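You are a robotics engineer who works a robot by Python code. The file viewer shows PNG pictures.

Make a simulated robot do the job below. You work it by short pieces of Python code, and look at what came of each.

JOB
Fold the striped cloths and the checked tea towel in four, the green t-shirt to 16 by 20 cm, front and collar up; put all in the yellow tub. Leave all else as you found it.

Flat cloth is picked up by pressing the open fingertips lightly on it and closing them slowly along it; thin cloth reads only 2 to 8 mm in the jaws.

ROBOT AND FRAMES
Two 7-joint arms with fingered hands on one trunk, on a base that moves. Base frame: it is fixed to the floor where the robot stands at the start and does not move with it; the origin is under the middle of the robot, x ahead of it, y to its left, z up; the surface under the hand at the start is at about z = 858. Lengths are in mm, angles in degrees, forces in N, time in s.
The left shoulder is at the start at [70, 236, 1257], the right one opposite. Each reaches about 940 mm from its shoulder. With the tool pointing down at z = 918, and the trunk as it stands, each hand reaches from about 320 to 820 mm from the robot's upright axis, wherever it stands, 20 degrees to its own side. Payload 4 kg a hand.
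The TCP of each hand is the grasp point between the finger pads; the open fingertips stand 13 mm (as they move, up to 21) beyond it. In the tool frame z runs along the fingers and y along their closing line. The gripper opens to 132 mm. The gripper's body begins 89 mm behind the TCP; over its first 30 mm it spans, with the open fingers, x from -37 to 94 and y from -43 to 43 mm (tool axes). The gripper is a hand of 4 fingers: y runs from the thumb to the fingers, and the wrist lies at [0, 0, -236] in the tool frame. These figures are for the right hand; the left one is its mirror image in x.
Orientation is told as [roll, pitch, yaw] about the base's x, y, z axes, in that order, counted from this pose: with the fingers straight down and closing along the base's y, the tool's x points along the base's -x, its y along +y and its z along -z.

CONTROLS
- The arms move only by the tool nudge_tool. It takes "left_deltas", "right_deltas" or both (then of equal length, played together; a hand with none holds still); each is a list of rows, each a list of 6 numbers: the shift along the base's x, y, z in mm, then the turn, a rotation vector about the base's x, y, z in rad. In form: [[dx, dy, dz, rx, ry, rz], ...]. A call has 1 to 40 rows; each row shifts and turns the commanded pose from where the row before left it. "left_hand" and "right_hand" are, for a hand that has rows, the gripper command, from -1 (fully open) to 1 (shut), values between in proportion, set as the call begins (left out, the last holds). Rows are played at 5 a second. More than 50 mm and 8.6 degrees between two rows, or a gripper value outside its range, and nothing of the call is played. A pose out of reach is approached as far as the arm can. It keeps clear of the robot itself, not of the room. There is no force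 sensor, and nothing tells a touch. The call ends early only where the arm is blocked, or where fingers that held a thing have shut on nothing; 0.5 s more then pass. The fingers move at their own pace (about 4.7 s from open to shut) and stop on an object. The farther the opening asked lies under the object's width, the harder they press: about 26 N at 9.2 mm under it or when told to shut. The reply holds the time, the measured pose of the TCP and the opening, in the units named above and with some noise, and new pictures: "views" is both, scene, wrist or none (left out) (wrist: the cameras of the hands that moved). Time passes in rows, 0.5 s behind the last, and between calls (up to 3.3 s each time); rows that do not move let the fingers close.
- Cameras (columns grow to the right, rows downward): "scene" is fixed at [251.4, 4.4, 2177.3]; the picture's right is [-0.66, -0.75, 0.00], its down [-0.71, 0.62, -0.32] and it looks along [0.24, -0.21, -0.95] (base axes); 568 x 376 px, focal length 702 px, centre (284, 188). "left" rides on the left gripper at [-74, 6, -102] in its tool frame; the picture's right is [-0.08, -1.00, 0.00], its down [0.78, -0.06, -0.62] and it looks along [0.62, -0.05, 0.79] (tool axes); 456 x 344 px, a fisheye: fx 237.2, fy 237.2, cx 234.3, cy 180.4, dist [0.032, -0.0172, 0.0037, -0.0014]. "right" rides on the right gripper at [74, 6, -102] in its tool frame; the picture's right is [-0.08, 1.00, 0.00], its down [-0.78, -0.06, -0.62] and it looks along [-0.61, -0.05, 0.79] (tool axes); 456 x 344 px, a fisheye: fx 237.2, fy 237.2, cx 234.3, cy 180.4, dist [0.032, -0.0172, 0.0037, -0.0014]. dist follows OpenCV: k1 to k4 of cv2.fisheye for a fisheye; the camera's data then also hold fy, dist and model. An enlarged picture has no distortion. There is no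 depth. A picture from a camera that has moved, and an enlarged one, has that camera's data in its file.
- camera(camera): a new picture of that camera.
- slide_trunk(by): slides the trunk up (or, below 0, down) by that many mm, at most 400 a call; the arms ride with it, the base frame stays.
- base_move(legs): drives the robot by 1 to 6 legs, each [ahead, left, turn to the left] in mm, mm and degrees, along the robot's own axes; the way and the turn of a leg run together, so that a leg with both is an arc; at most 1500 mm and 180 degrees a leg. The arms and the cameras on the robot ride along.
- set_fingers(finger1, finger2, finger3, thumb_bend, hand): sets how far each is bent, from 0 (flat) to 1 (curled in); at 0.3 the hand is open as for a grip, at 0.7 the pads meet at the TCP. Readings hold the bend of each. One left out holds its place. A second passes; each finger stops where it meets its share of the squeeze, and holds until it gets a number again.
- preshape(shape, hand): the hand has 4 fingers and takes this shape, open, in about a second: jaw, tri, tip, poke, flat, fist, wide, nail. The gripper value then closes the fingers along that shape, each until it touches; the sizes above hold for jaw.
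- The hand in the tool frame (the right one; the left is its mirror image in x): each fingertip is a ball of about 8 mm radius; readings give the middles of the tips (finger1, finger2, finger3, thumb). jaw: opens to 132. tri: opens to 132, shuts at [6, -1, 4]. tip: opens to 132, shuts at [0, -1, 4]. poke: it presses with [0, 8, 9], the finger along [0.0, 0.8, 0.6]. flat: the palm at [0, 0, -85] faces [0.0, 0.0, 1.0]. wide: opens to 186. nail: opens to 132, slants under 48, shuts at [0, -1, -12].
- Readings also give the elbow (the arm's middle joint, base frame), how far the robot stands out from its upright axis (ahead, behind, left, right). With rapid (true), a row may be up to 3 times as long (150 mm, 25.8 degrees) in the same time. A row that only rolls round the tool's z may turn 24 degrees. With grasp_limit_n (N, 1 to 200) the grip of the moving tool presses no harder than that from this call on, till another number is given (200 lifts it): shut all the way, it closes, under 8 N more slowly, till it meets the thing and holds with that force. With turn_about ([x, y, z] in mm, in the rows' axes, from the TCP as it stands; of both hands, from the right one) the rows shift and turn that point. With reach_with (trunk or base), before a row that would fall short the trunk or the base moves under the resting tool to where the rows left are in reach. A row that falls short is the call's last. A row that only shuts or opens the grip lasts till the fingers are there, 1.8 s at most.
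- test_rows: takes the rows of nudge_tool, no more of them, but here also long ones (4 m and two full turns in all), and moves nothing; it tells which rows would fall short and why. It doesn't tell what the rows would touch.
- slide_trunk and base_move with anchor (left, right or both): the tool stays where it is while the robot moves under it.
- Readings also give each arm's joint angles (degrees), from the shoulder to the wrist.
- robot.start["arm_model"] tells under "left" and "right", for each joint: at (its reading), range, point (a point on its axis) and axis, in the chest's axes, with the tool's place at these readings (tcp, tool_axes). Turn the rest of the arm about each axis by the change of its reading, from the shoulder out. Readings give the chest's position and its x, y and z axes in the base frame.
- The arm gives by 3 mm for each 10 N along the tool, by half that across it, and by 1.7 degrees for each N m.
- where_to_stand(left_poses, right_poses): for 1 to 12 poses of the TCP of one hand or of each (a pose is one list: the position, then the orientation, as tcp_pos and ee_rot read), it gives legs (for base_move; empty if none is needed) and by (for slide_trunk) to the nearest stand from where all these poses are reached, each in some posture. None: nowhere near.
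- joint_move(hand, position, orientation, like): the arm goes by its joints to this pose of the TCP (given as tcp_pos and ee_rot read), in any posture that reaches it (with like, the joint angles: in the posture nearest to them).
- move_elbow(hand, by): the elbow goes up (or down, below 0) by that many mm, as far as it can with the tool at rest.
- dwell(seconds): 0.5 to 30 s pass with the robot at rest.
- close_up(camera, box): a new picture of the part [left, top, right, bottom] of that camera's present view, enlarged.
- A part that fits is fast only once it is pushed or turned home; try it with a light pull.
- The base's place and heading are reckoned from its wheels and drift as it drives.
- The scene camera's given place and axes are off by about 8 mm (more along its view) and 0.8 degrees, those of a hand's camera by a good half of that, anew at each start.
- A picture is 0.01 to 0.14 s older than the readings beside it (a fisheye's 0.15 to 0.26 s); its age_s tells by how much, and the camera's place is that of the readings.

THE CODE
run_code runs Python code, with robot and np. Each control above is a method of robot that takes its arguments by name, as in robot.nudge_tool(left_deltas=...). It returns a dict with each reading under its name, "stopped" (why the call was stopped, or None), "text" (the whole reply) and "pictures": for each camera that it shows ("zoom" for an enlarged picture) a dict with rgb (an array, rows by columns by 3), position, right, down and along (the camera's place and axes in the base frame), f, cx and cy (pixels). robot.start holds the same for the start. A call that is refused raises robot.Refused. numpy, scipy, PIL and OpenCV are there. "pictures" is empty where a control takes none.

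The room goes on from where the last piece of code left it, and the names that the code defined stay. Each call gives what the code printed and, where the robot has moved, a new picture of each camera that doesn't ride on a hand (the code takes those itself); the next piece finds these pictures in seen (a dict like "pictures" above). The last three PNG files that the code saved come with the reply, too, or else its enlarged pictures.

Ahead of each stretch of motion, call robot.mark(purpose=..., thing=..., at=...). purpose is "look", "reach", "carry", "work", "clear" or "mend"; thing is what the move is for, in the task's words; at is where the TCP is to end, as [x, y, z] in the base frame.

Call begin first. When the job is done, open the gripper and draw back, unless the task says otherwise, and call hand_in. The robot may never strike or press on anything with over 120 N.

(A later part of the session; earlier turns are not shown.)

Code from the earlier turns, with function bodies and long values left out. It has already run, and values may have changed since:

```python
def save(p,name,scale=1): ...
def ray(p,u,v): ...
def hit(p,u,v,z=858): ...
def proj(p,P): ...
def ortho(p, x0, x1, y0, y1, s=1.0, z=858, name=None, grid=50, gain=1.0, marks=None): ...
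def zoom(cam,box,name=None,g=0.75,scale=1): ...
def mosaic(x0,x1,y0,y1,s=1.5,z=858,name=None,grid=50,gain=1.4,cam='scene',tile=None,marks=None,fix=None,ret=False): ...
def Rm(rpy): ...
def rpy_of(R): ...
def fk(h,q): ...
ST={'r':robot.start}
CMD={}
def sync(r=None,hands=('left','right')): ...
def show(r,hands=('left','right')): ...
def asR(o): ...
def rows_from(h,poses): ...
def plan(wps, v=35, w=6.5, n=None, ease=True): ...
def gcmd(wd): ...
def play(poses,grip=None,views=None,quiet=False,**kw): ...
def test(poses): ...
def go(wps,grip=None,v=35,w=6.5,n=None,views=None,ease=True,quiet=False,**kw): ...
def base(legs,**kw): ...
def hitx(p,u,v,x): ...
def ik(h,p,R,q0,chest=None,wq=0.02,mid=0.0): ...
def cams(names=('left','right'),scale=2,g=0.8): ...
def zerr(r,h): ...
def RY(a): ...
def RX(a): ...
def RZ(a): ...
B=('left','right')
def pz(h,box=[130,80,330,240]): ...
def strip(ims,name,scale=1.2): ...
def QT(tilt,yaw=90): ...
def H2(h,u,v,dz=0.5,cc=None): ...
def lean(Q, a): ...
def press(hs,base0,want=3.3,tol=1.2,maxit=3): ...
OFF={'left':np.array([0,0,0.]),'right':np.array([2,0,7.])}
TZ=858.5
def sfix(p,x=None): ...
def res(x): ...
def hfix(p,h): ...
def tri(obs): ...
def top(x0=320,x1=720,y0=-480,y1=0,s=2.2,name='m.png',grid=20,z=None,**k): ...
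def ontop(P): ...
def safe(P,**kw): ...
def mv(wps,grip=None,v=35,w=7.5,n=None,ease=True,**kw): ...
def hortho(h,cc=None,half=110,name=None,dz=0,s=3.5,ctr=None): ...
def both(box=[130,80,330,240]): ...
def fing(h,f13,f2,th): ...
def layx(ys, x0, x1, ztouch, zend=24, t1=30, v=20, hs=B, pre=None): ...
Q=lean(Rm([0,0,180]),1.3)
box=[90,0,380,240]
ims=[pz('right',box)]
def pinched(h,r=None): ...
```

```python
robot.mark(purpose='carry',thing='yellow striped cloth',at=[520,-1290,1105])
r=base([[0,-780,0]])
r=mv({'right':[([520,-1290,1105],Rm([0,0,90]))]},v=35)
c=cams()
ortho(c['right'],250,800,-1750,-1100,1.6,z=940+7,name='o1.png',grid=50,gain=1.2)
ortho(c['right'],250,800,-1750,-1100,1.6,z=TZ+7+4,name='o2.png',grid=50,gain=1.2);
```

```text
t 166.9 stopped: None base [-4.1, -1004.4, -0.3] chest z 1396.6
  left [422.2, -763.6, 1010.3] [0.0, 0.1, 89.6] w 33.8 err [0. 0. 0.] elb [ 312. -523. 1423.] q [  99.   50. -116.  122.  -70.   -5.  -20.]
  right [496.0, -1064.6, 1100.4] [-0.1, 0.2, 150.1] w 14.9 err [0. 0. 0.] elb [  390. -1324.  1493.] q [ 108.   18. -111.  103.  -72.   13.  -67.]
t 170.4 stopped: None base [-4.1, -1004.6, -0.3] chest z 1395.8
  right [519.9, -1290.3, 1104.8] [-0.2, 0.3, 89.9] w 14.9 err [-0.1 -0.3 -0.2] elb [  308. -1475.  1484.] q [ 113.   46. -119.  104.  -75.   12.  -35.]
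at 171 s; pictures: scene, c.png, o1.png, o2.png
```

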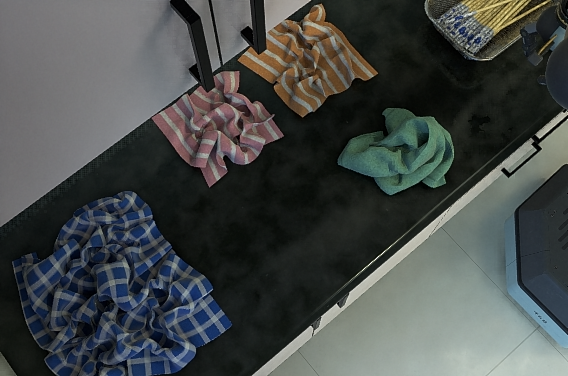

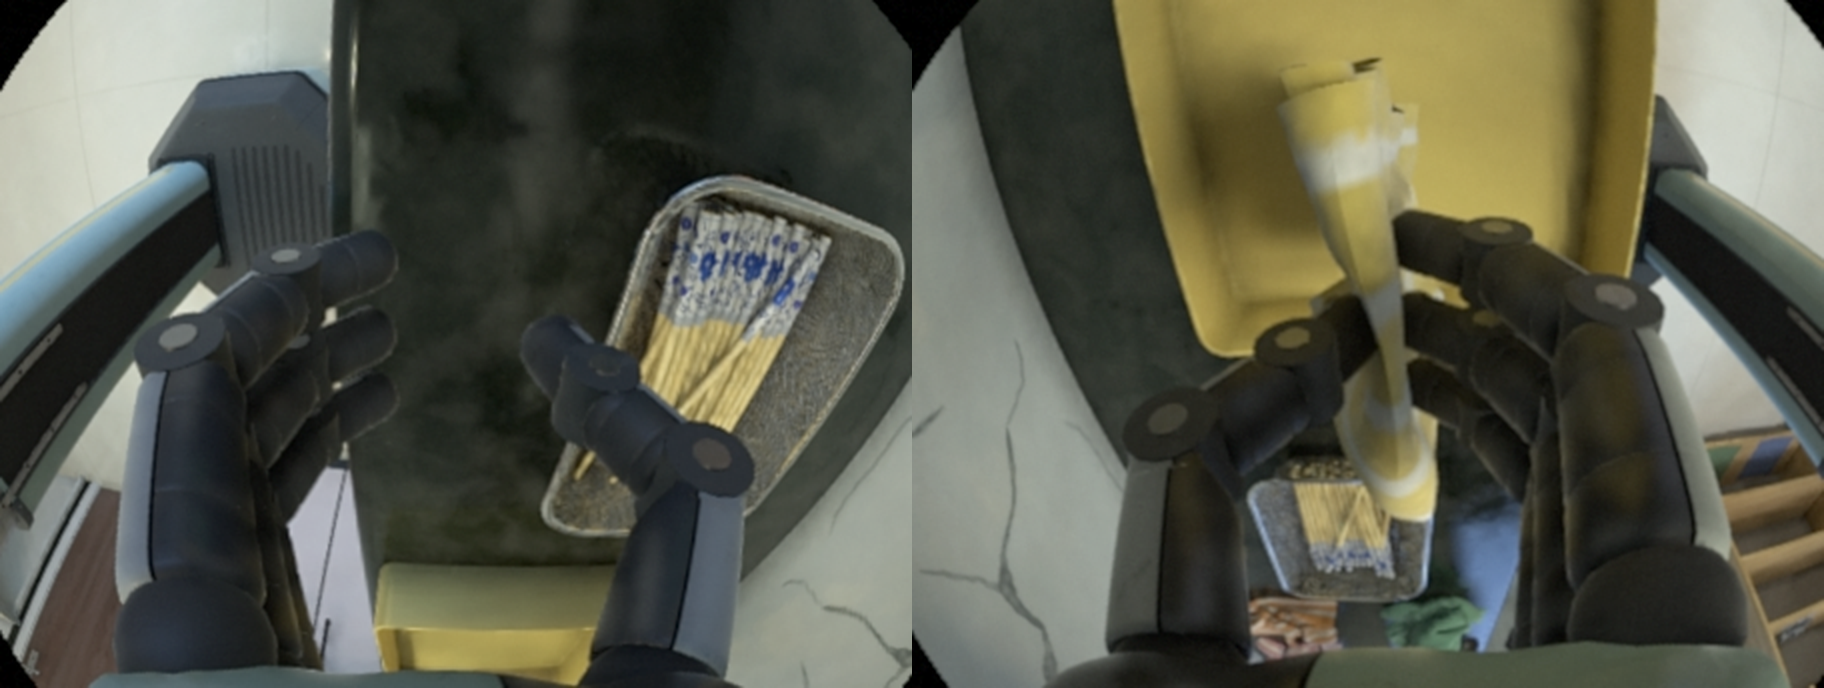

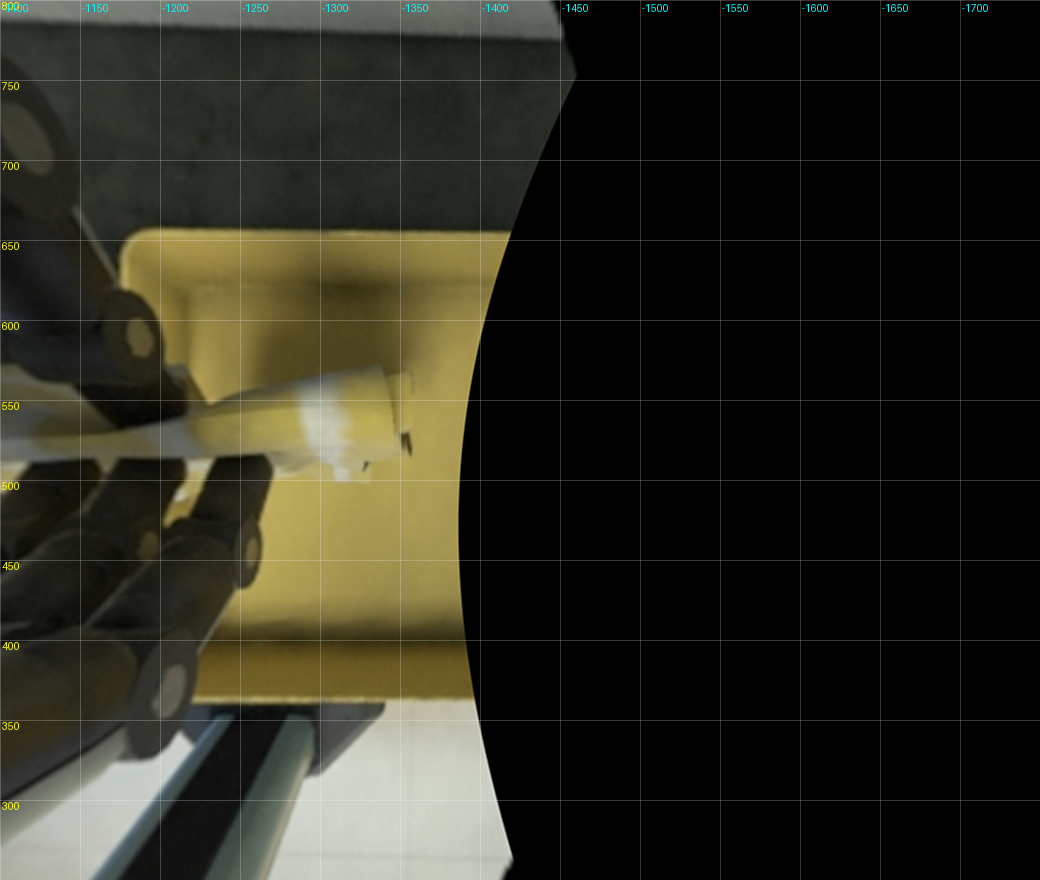

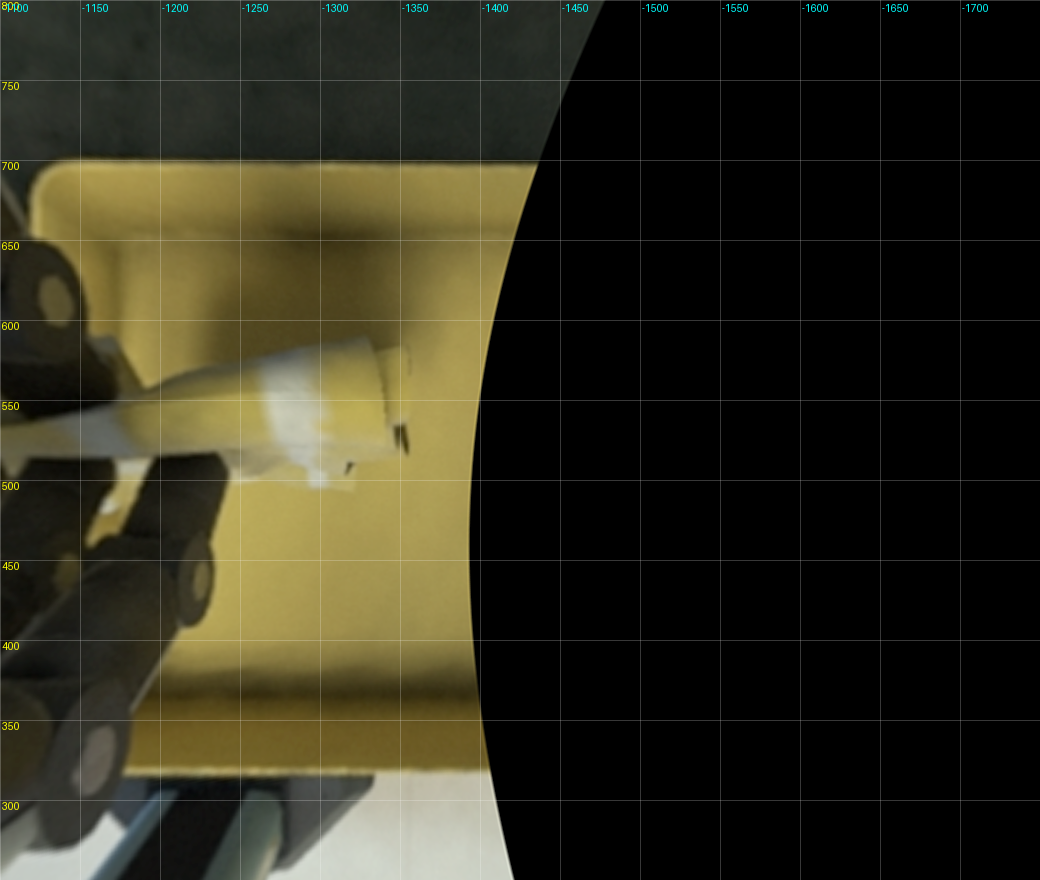

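```python
robot.mark(purpose='carry',thing='yellow striped cloth',at=[497,-1275,896])
W=layx({'right':-1275},618,497,982,zend=30,t1=30,hs=('right',))
W['right']=[(np.array([585,-1277,1085.]),QT(0)),(np.array([605,-1275,1035.]),QT(0)),(np.array([622,-1275,1003.]),QT(0))]+W['right'][1:]
r=mv(W,v=20)
box=[60,0,400,260]
ims=[pz('right',box)]
robot.mark(purpose='clear',thing='yellow striped cloth',at=[490,-1320,1030])
r=mv({'right':[(CMD['right'][0]+[-4,0,1],None)]},grip={'right':40},n=3)
ims.append(pz('right',box))
r=mv({'right':[(CMD['right'][0]+[-14,0,4],QT(22)),([485,-1285,965],QT(8)),([490,-1320,1040],QT(0))]},v=22)
ims.append(pz('right',box)); strip(ims,'s.png',1.3)
c=cams(('right',))
ortho(c['right'],350,680,-1450,-1130,3,z=TZ+7+10,name='o2.png',grid=20,gain=1.0);
```

```text
t 174.6 stopped: None base [-4.1, -1004.6, -0.3] chest z 1396.2
  right [498.5, -1275.1, 894.9] [-30.3, -0.3, 90.2] w 14.9 err [-0.5 -0.1 -0.6] elb [  271. -1517.  1338.] q [  79.   56. -124.  115.  -26.  -44.  -52.]
t 175.6 stopped: None base [-4.1, -1004.6, -0.3] chest z 1396.2
  right [495.0, -1274.9, 895.3] [-30.3, -0.3, 90.2] w 38.0 err [-0.   0.1 -1.2] elb [  269. -1518.  1338.] q [  79.   57. -124.  115.  -26.  -44.  -53.]
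t 178.2 stopped: None base [-4.1, -1004.6, -0.3] chest z 1396.5
  right [489.8, -1320.4, 1039.6] [0.1, 0.0, 89.8] w 39.1 err [-0.2 -0.4 -0.4] elb [  288. -1508.  1427.] q [ 101.   54. -113.  107.  -75.    2.  -38.]
at 178 s; pictures: scene, s.png, c.png, o2.png
```

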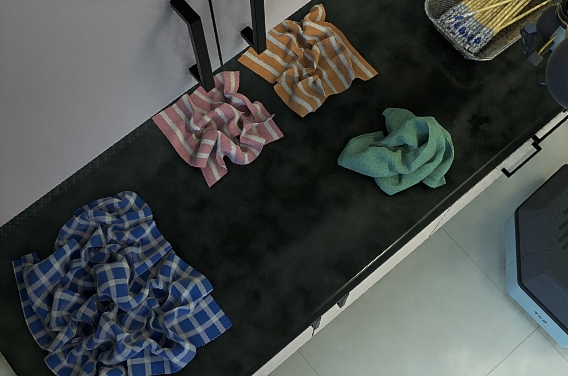

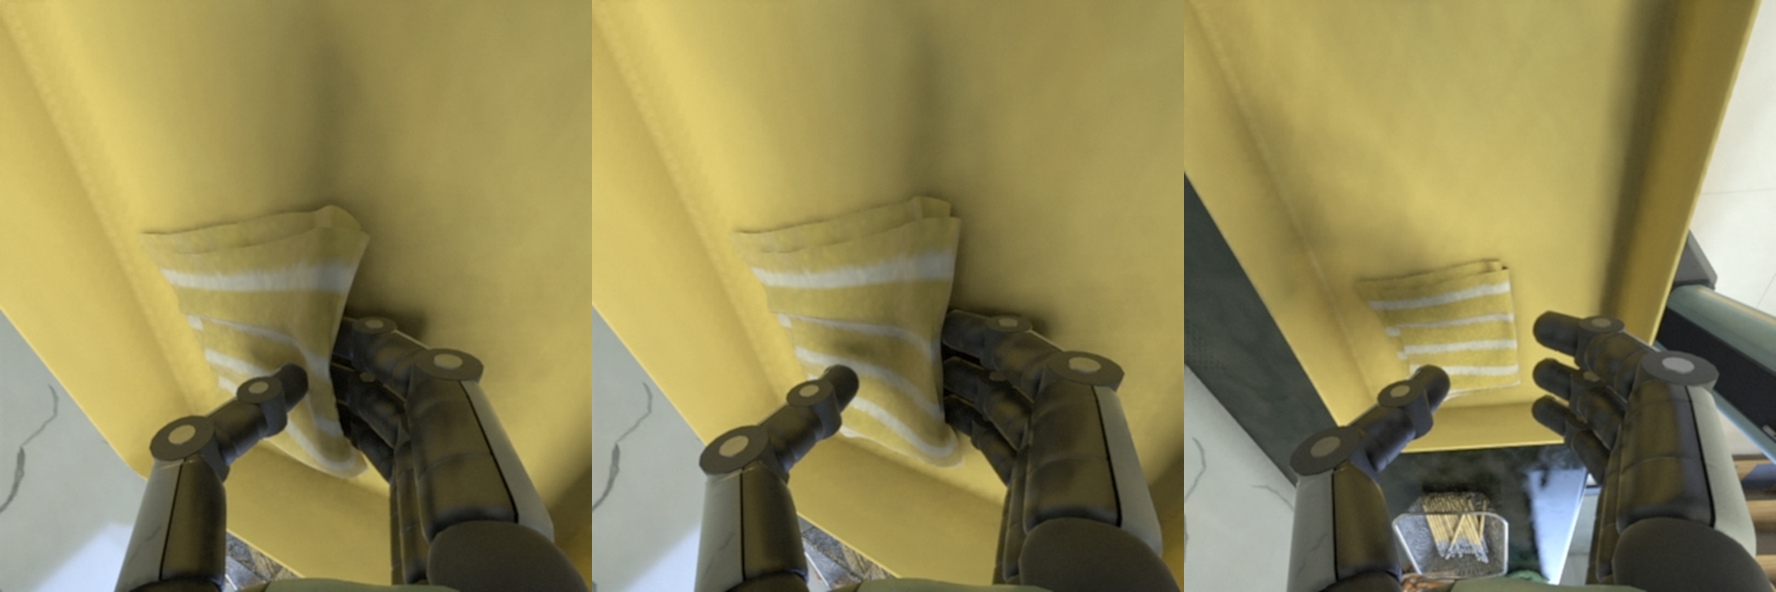

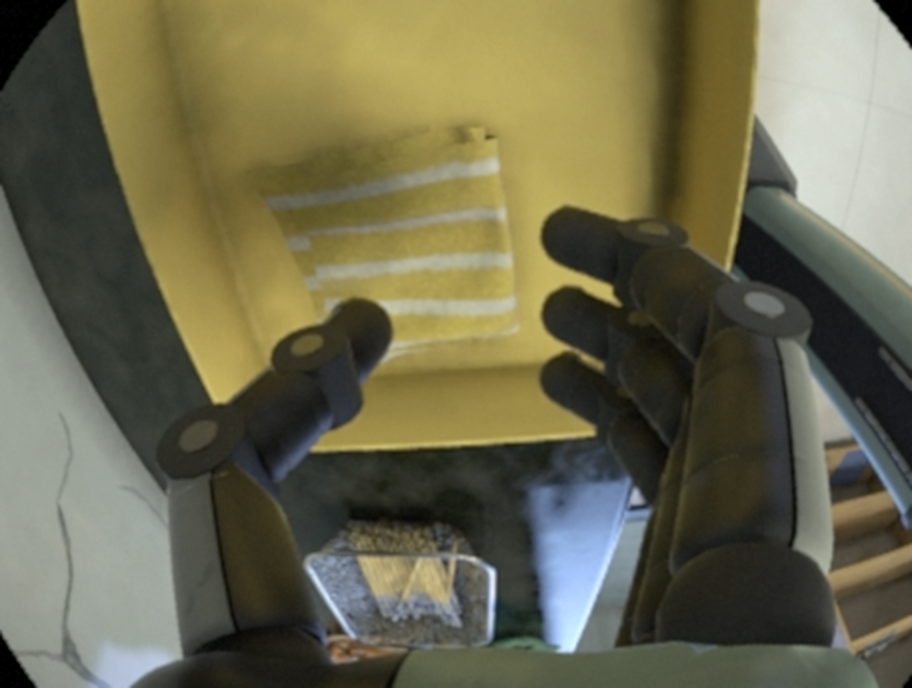

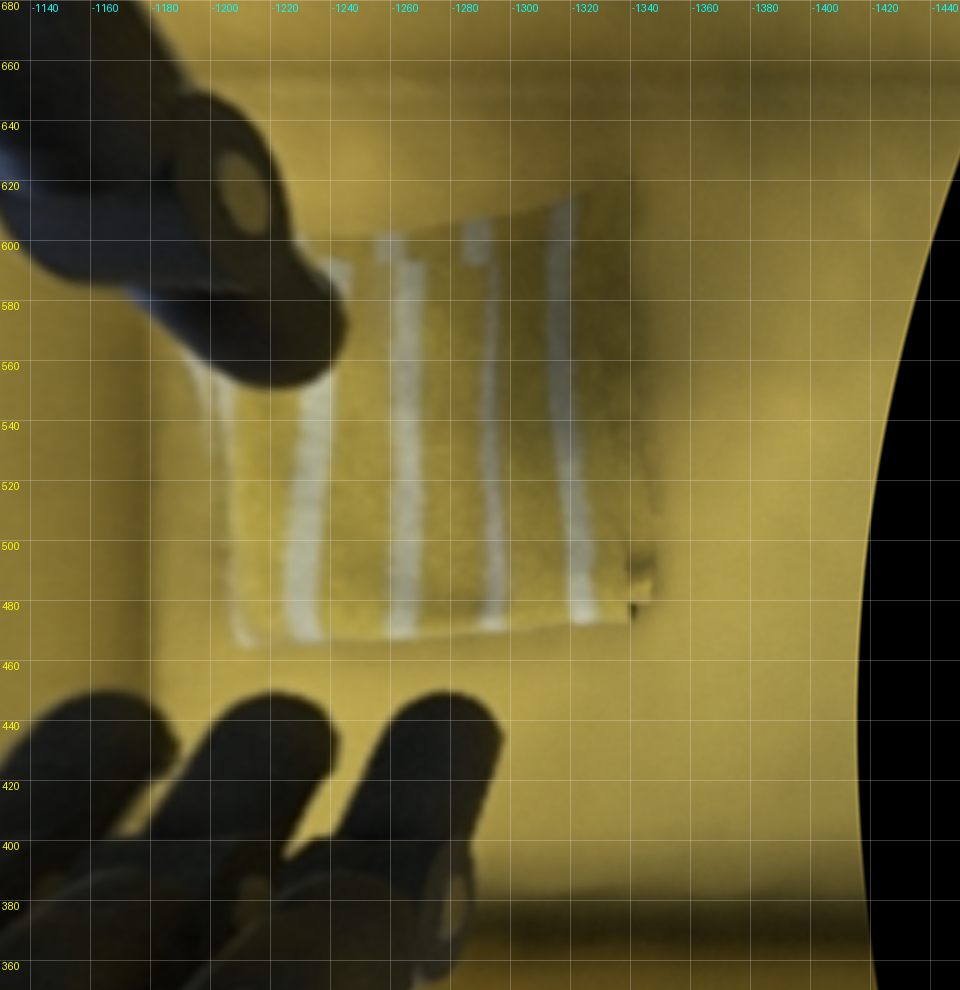

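```python
zr=zoom('right',[105,45,280,200],'z1.png',scale=2,g=1.1)
top(640,900,-650,-150,3,name='m1.png')
top(360,620,-700,-360,4,name='m2.png')
```

```text
at 178 s; pictures: z1.png, m1.png, m2.png
```

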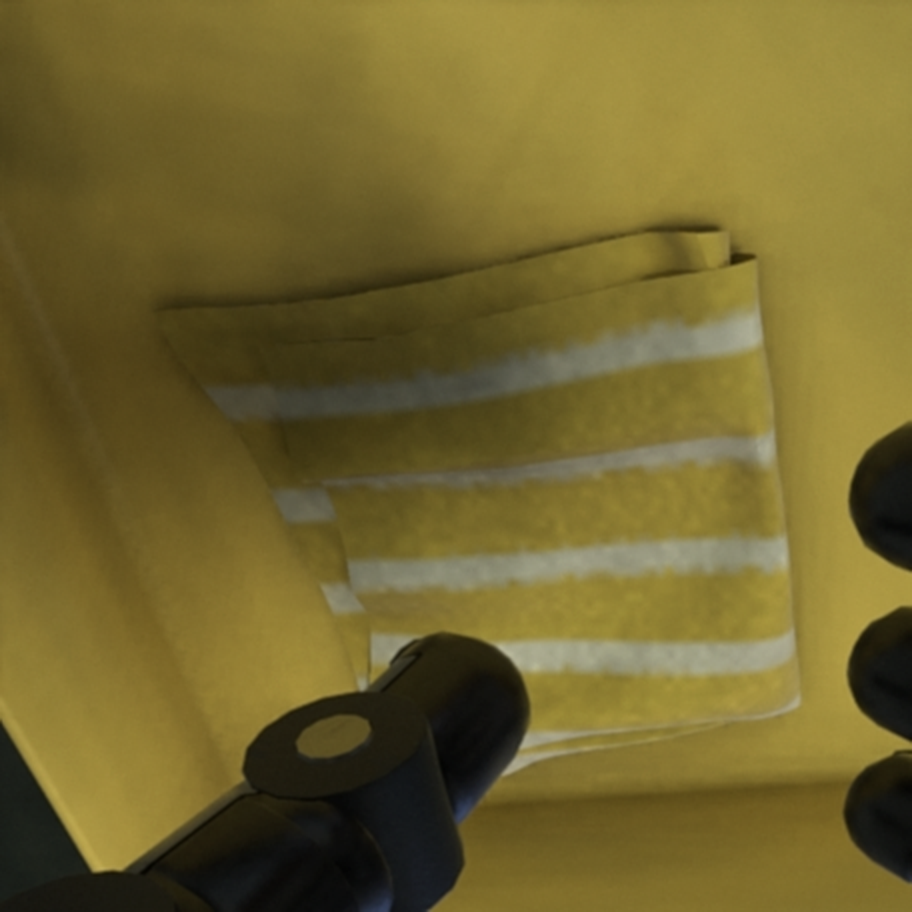

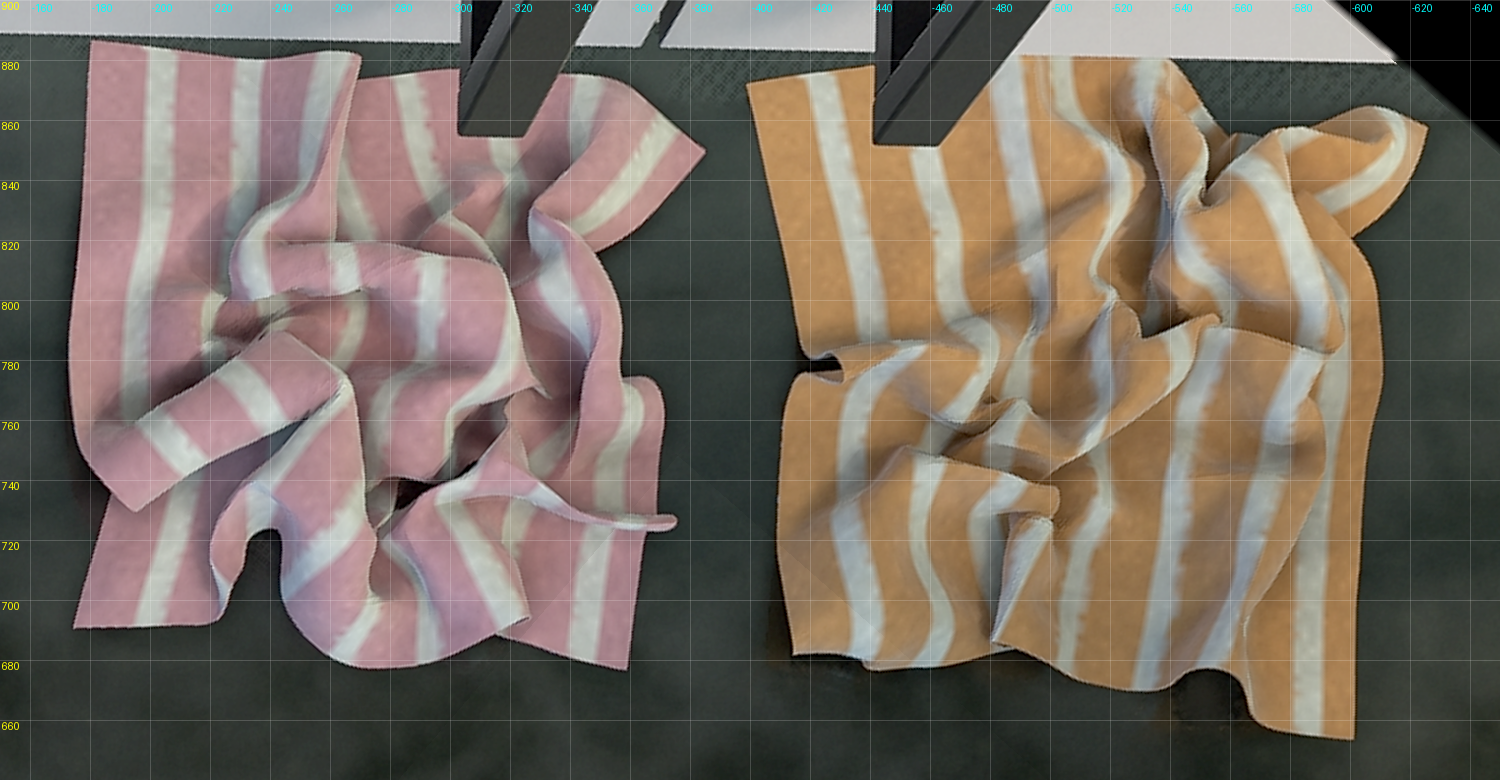

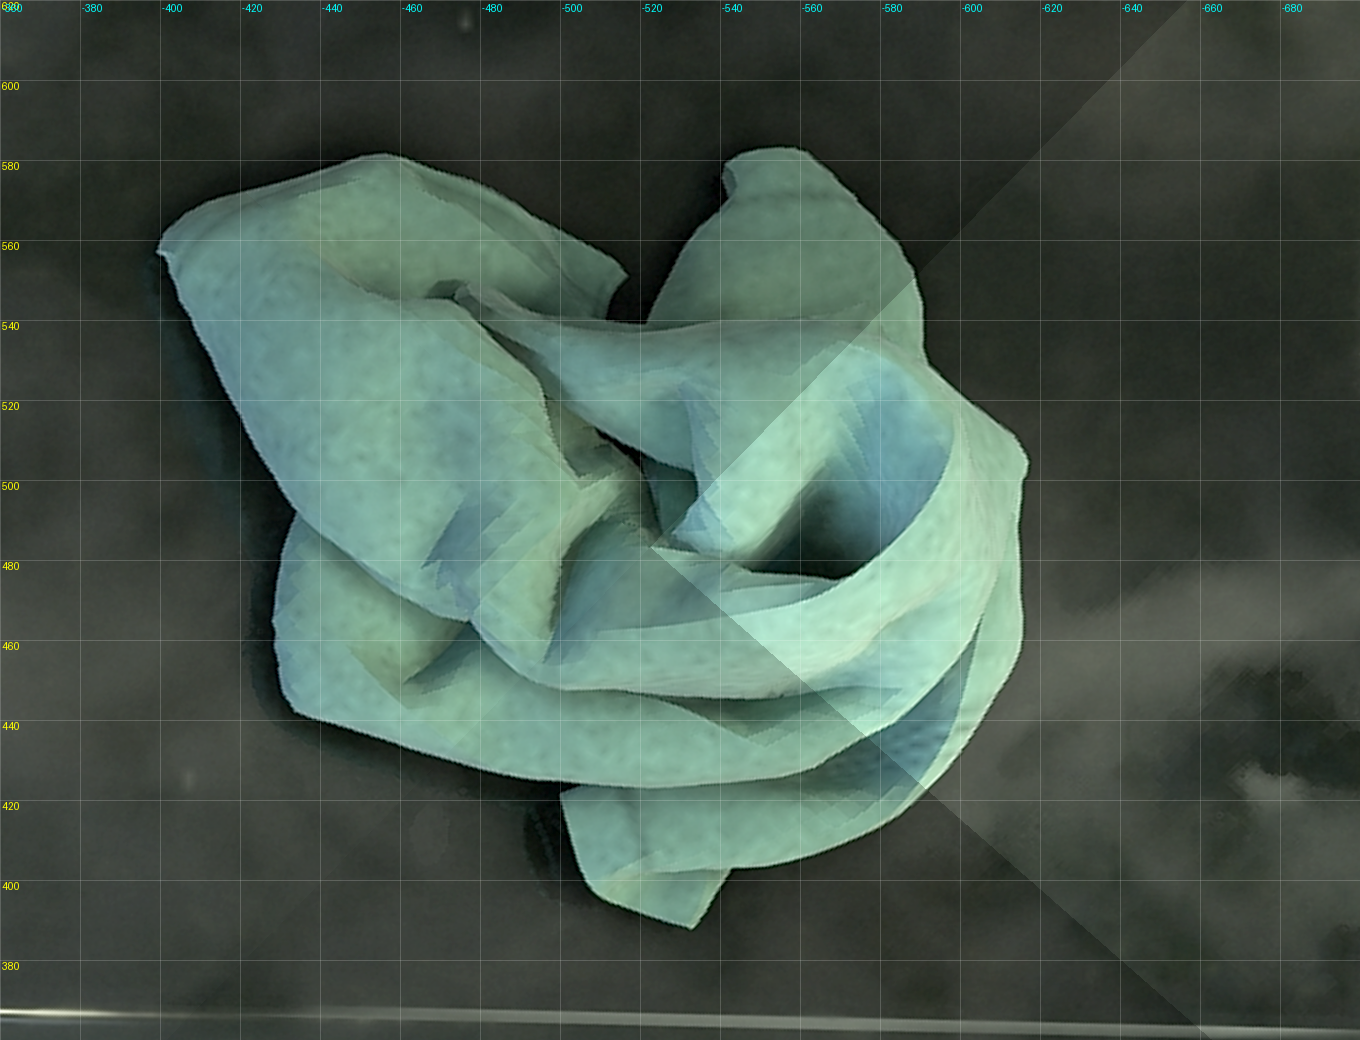

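```python
robot.mark(purpose='reach',thing='pink striped cloth',at=[712,-198,915])
r=base([[28,755,0.2]])
r=mv({'left':[([600,-130,965],QT(8)),([712,-196,917],QT(14))],'right':[([600,-420,990],QT(8)),([700,-336,924],QT(14))]},grip={'left':14,'right':14},v=35)
c=cams()
hortho('left',half=100,s=4);hortho('right',half=100,s=4);
```

```text
t 182.1 stopped: None base [22.7, -264.4, -0.6] chest z 1396.6
  left [452.5, -24.0, 1010.2] [0.0, 0.1, 89.3] w 33.8 err [0. 0. 0.] elb [ 343.  218. 1423.] q [  99.   50. -116.  122.  -70.   -5.  -20.]
  right [516.7, -578.5, 1039.5] [0.1, 0.1, 89.5] w 39.1 err [0. 0. 0.] elb [ 314. -767. 1427.] q [ 101.   54. -113.  107.  -75.    2.  -38.]
t 185.6 stopped: None base [24.0, -263.4, -0.7] chest z 1396.7
  left [712.1, -196.6, 917.5] [-13.8, -0.1, 89.9] w 14.7 err [ 0.1 -0.6  0.5] elb [ 442.  -25. 1345.] q [  84.    6. -117.   55.  -55.   -1.  -36.]
  right [699.9, -338.2, 923.0] [-14.0, -0.1, 90.1] w 13.0 err [-0.1 -2.2 -1. ] elb [ 437. -520. 1348.] q [  84.    7. -115.   59.  -56.   -4.  -36.]
at 186 s; pictures: scene, c.png, o_left.png, o_right.png
```

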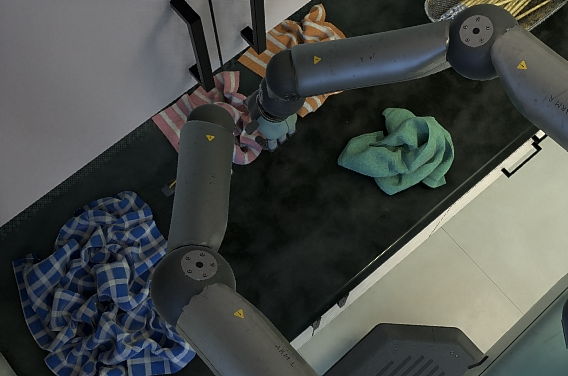

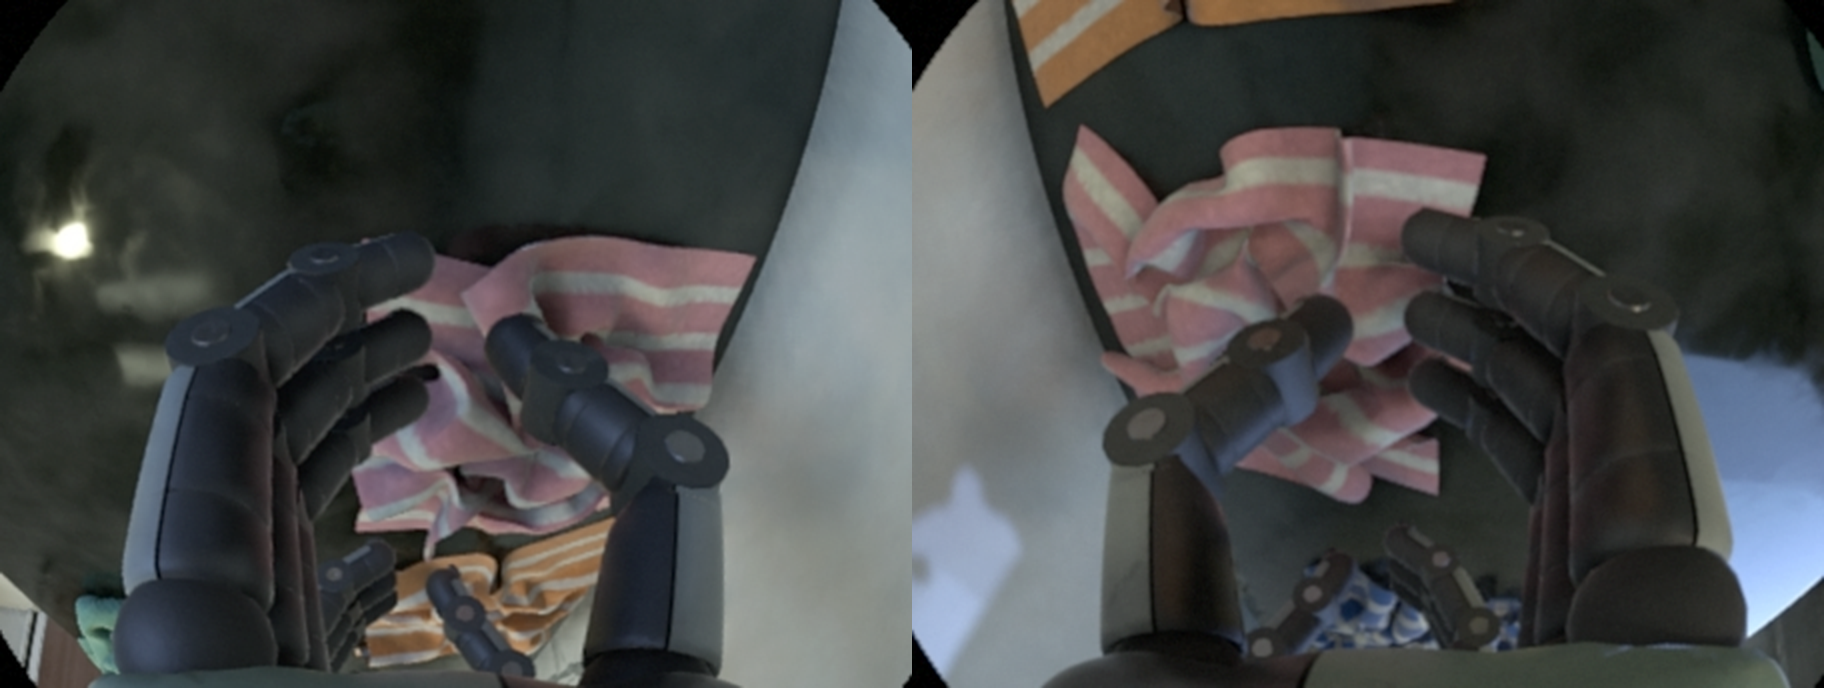

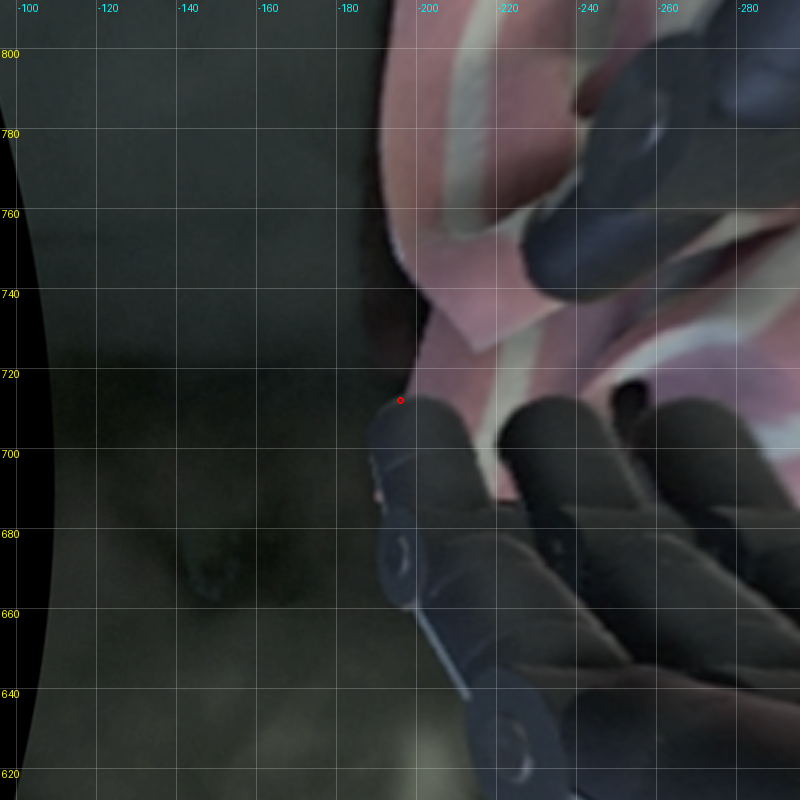

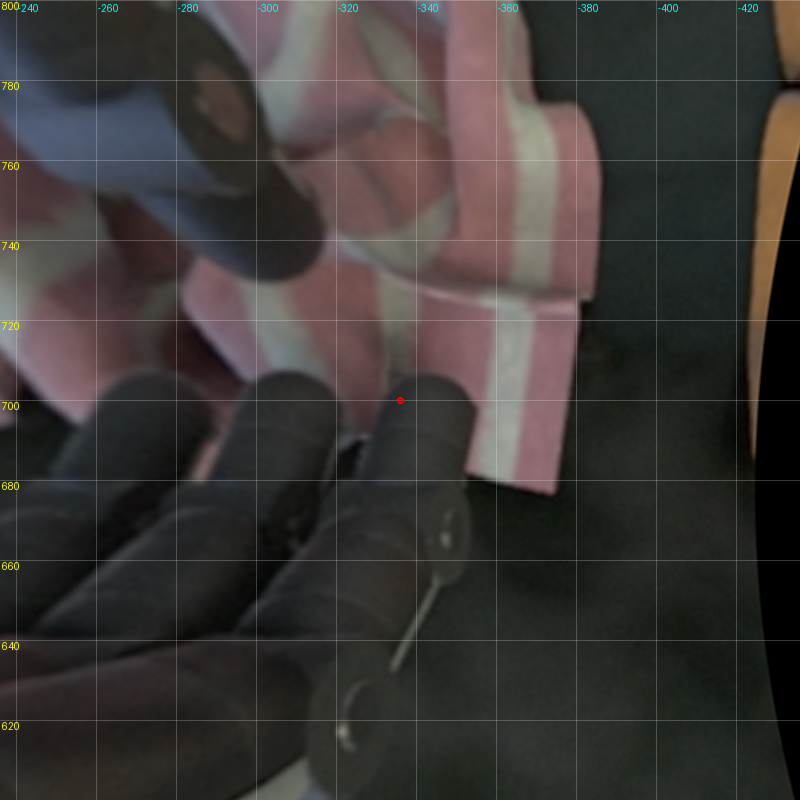

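```python
def setdrift(dx,dy):
    OFF['left']=np.array([dx,dy,0.]); OFF['right']=np.array([dx+2,dy,7.])
setdrift(-2,-16)
robot.mark(purpose='reach',thing='pink striped cloth',at=[716,-206,873])
r=mv({'left':[([716,-206,873],None)],'right':[([707,-359,879.5],None)]},v=12)
press(B,{'left':0.4,'right':-0.5},want=2.8,tol=1.3,maxit=2)
ims=both([100,60,360,280]); strip(ims,'s.png',1.5)
robot.mark(purpose='work',thing='pink striped cloth',at=[440,-100,873])
zl_,zr_=CMD['left'][0][2],CMD['right'][0][2]
r=mv({'left':[([600,-140,zl_],None),([445,-104,zl_],None)],'right':[([600,-350,zr_-0.7],None),([445,-346,zr_-1.5],None)]},v=30)
c=cams(); top(340,740,-480,-20)
```

```text
t 187.3 stopped: None base [24.0, -263.4, -0.7] chest z 1396.8
  left [716.1, -207.1, 874.2] [-13.8, 0.0, 90.0] w 14.7 err [ 0.1 -1.1  1.2] elb [ 434.  -58. 1310.] q [  78.    0. -119.   44.  -52.    1.  -39.]
  right [706.7, -360.5, 880.6] [-14.0, -0.2, 90.1] w 13.0 err [-0.3 -1.5  1.1] elb [ 432. -518. 1320.] q [  80.    7. -117.   53.  -52.   -3.  -40.]
t 187.9 stopped: None base [24.0, -263.4, -0.7] chest z 1397.0
  left [715.8, -207.1, 873.9] [-13.8, 0.1, 89.9] w 14.5 err [-0.2 -1.1  2.9] elb [ 434.  -59. 1310.] q [  78.    0. -119.   43.  -52.    1.  -39.]
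  right [706.5, -360.6, 880.9] [-14.0, -0.3, 90.1] w 12.6 err [-0.5 -1.6  1.4] elb [ 432. -518. 1319.] q [  80.    7. -117.   52.  -52.   -3.  -40.]
t 190.8 stopped: None base [24.0, -263.4, -0.7] chest z 1396.5
  left [446.3, -105.1, 875.6] [-14.1, 0.2, 89.9] w 14.5 err [ 1.3 -1.1  4.6] elb [ 393.  143. 1332.] q [  81.   34. -124.  116.  -53.  -37.  -15.]
  right [444.5, -347.2, 879.3] [-14.2, -0.2, 90.4] w 12.6 err [-0.5 -1.2  1.3] elb [ 415. -602. 1313.] q [  78.   21. -118.  111.  -62.  -36.   -4.]
at 191 s; pictures: scene, s.png, c.png, m.png
```

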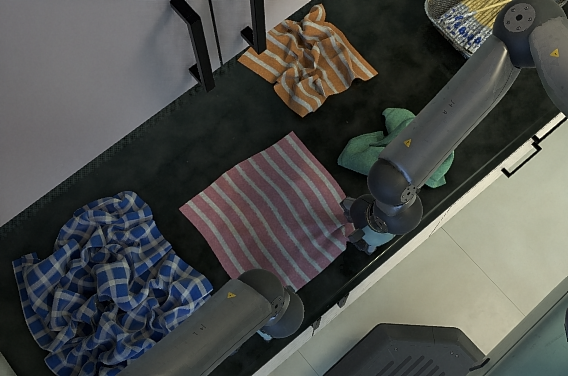

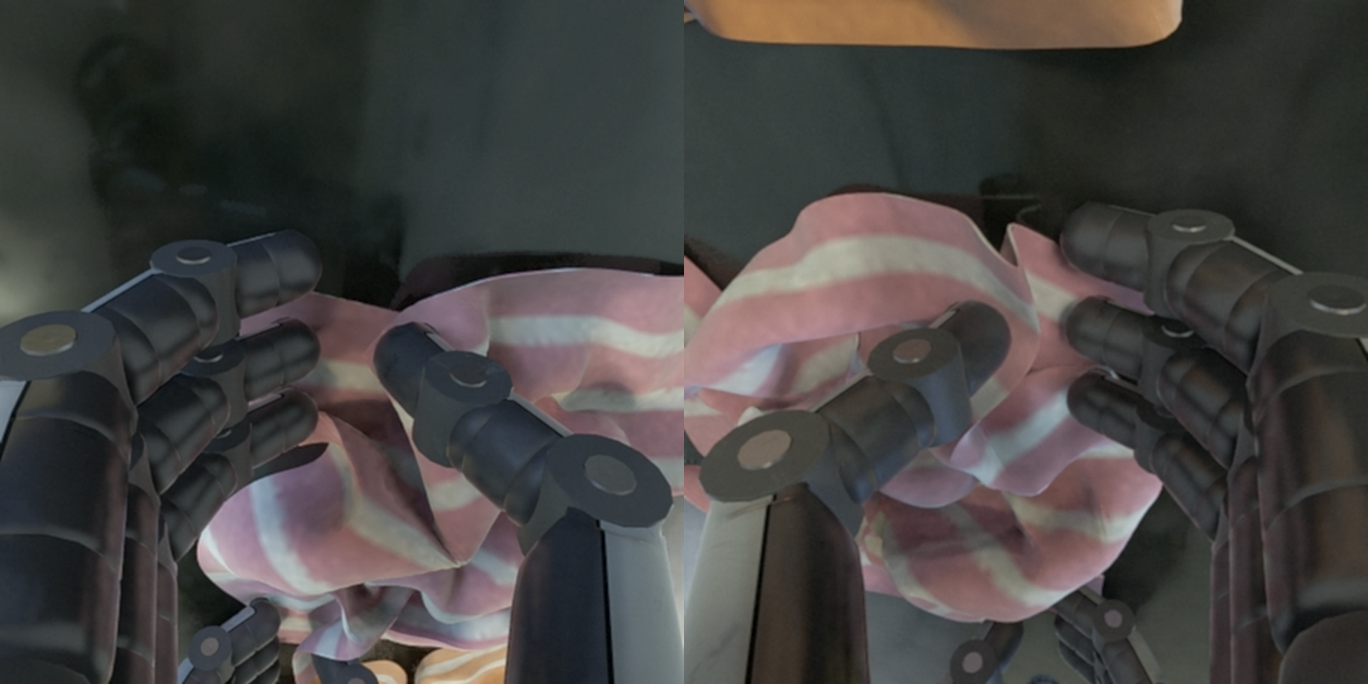

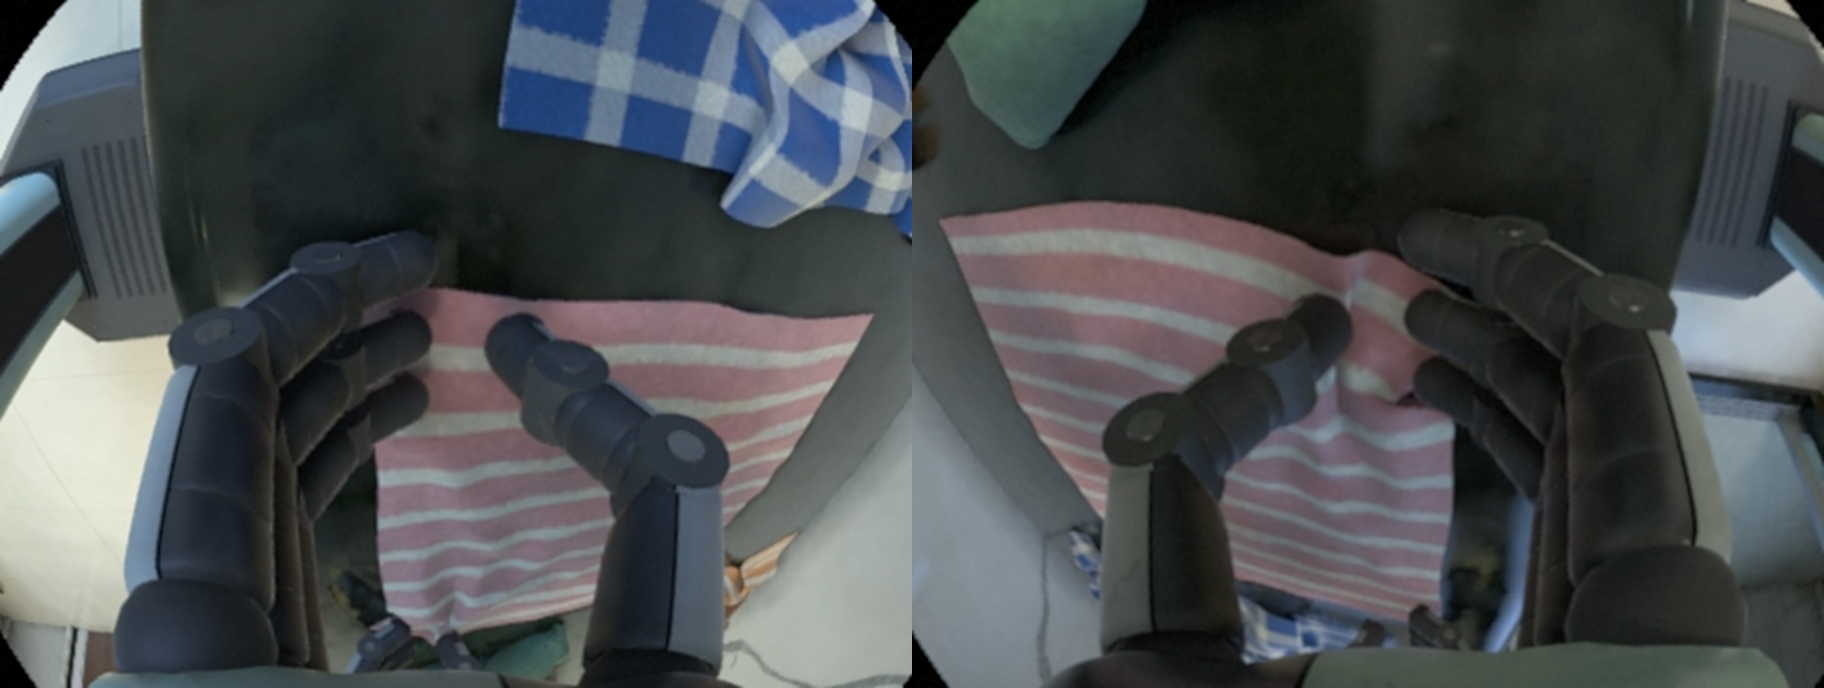

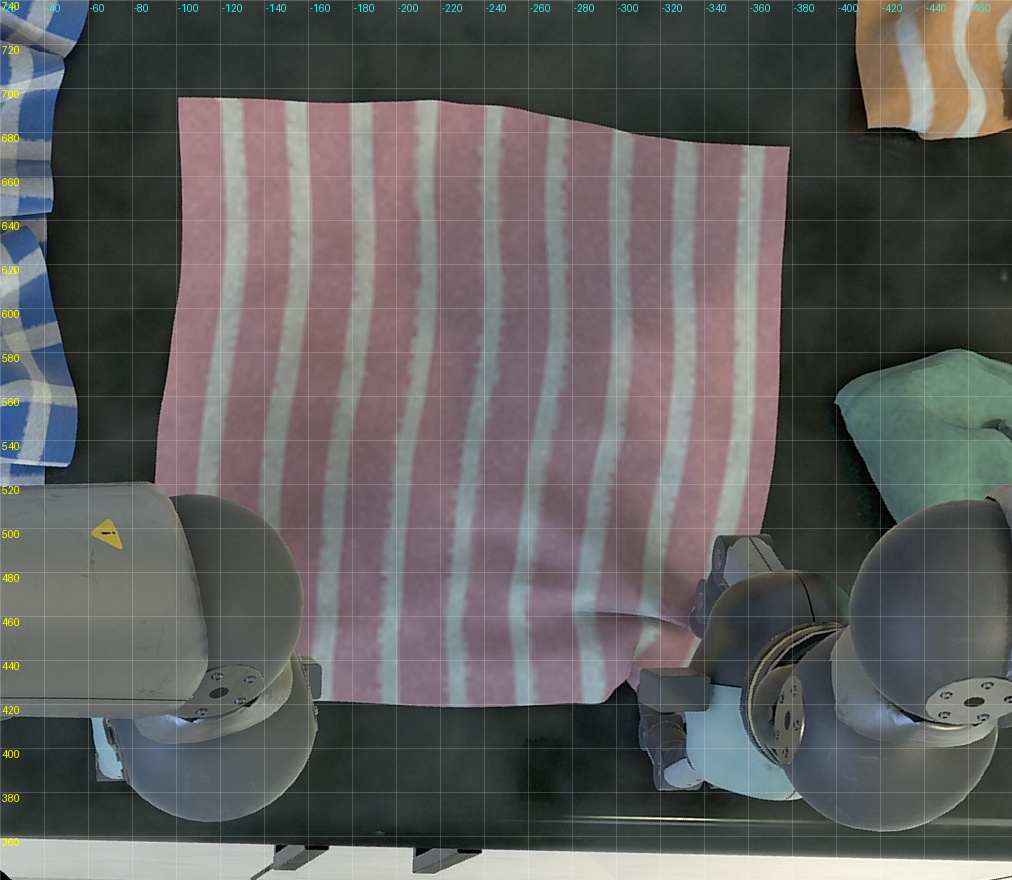

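```python
robot.mark(purpose='reach',thing='pink striped cloth',at=[555,-138,912])
r=mv({'left':[([450,-105,900],QT(12)),([510,-125,915],QT(5)),([555,-138,912],QT(0,87))],'right':[([448,-347,905],QT(12)),([505,-355,922],QT(5)),([548,-360,919],QT(0,87))]},grip={'left':46,'right':46},v=22)
c=cams()
hortho('left',half=160,s=2.6);hortho('right',half=160,s=2.6);
```

```text
t 192.9 stopped: None base [24.0, -263.4, -0.7] chest z 1397.0
  left [555.0, -138.4, 912.6] [0.0, 0.3, 87.1] w 46.4 err [-0.  -0.4  0.6] elb [ 427.   79. 1364.] q [  87.   23. -117.   88.  -61.   -2.  -27.]
  right [547.6, -361.5, 919.5] [0.2, -0.3, 86.9] w 44.9 err [-0.4 -1.5  0.5] elb [ 426. -592. 1352.] q [  84.   19. -112.   86.  -66.   -4.  -20.]
at 193 s; pictures: scene, c.png, o_left.png, o_right.png
```

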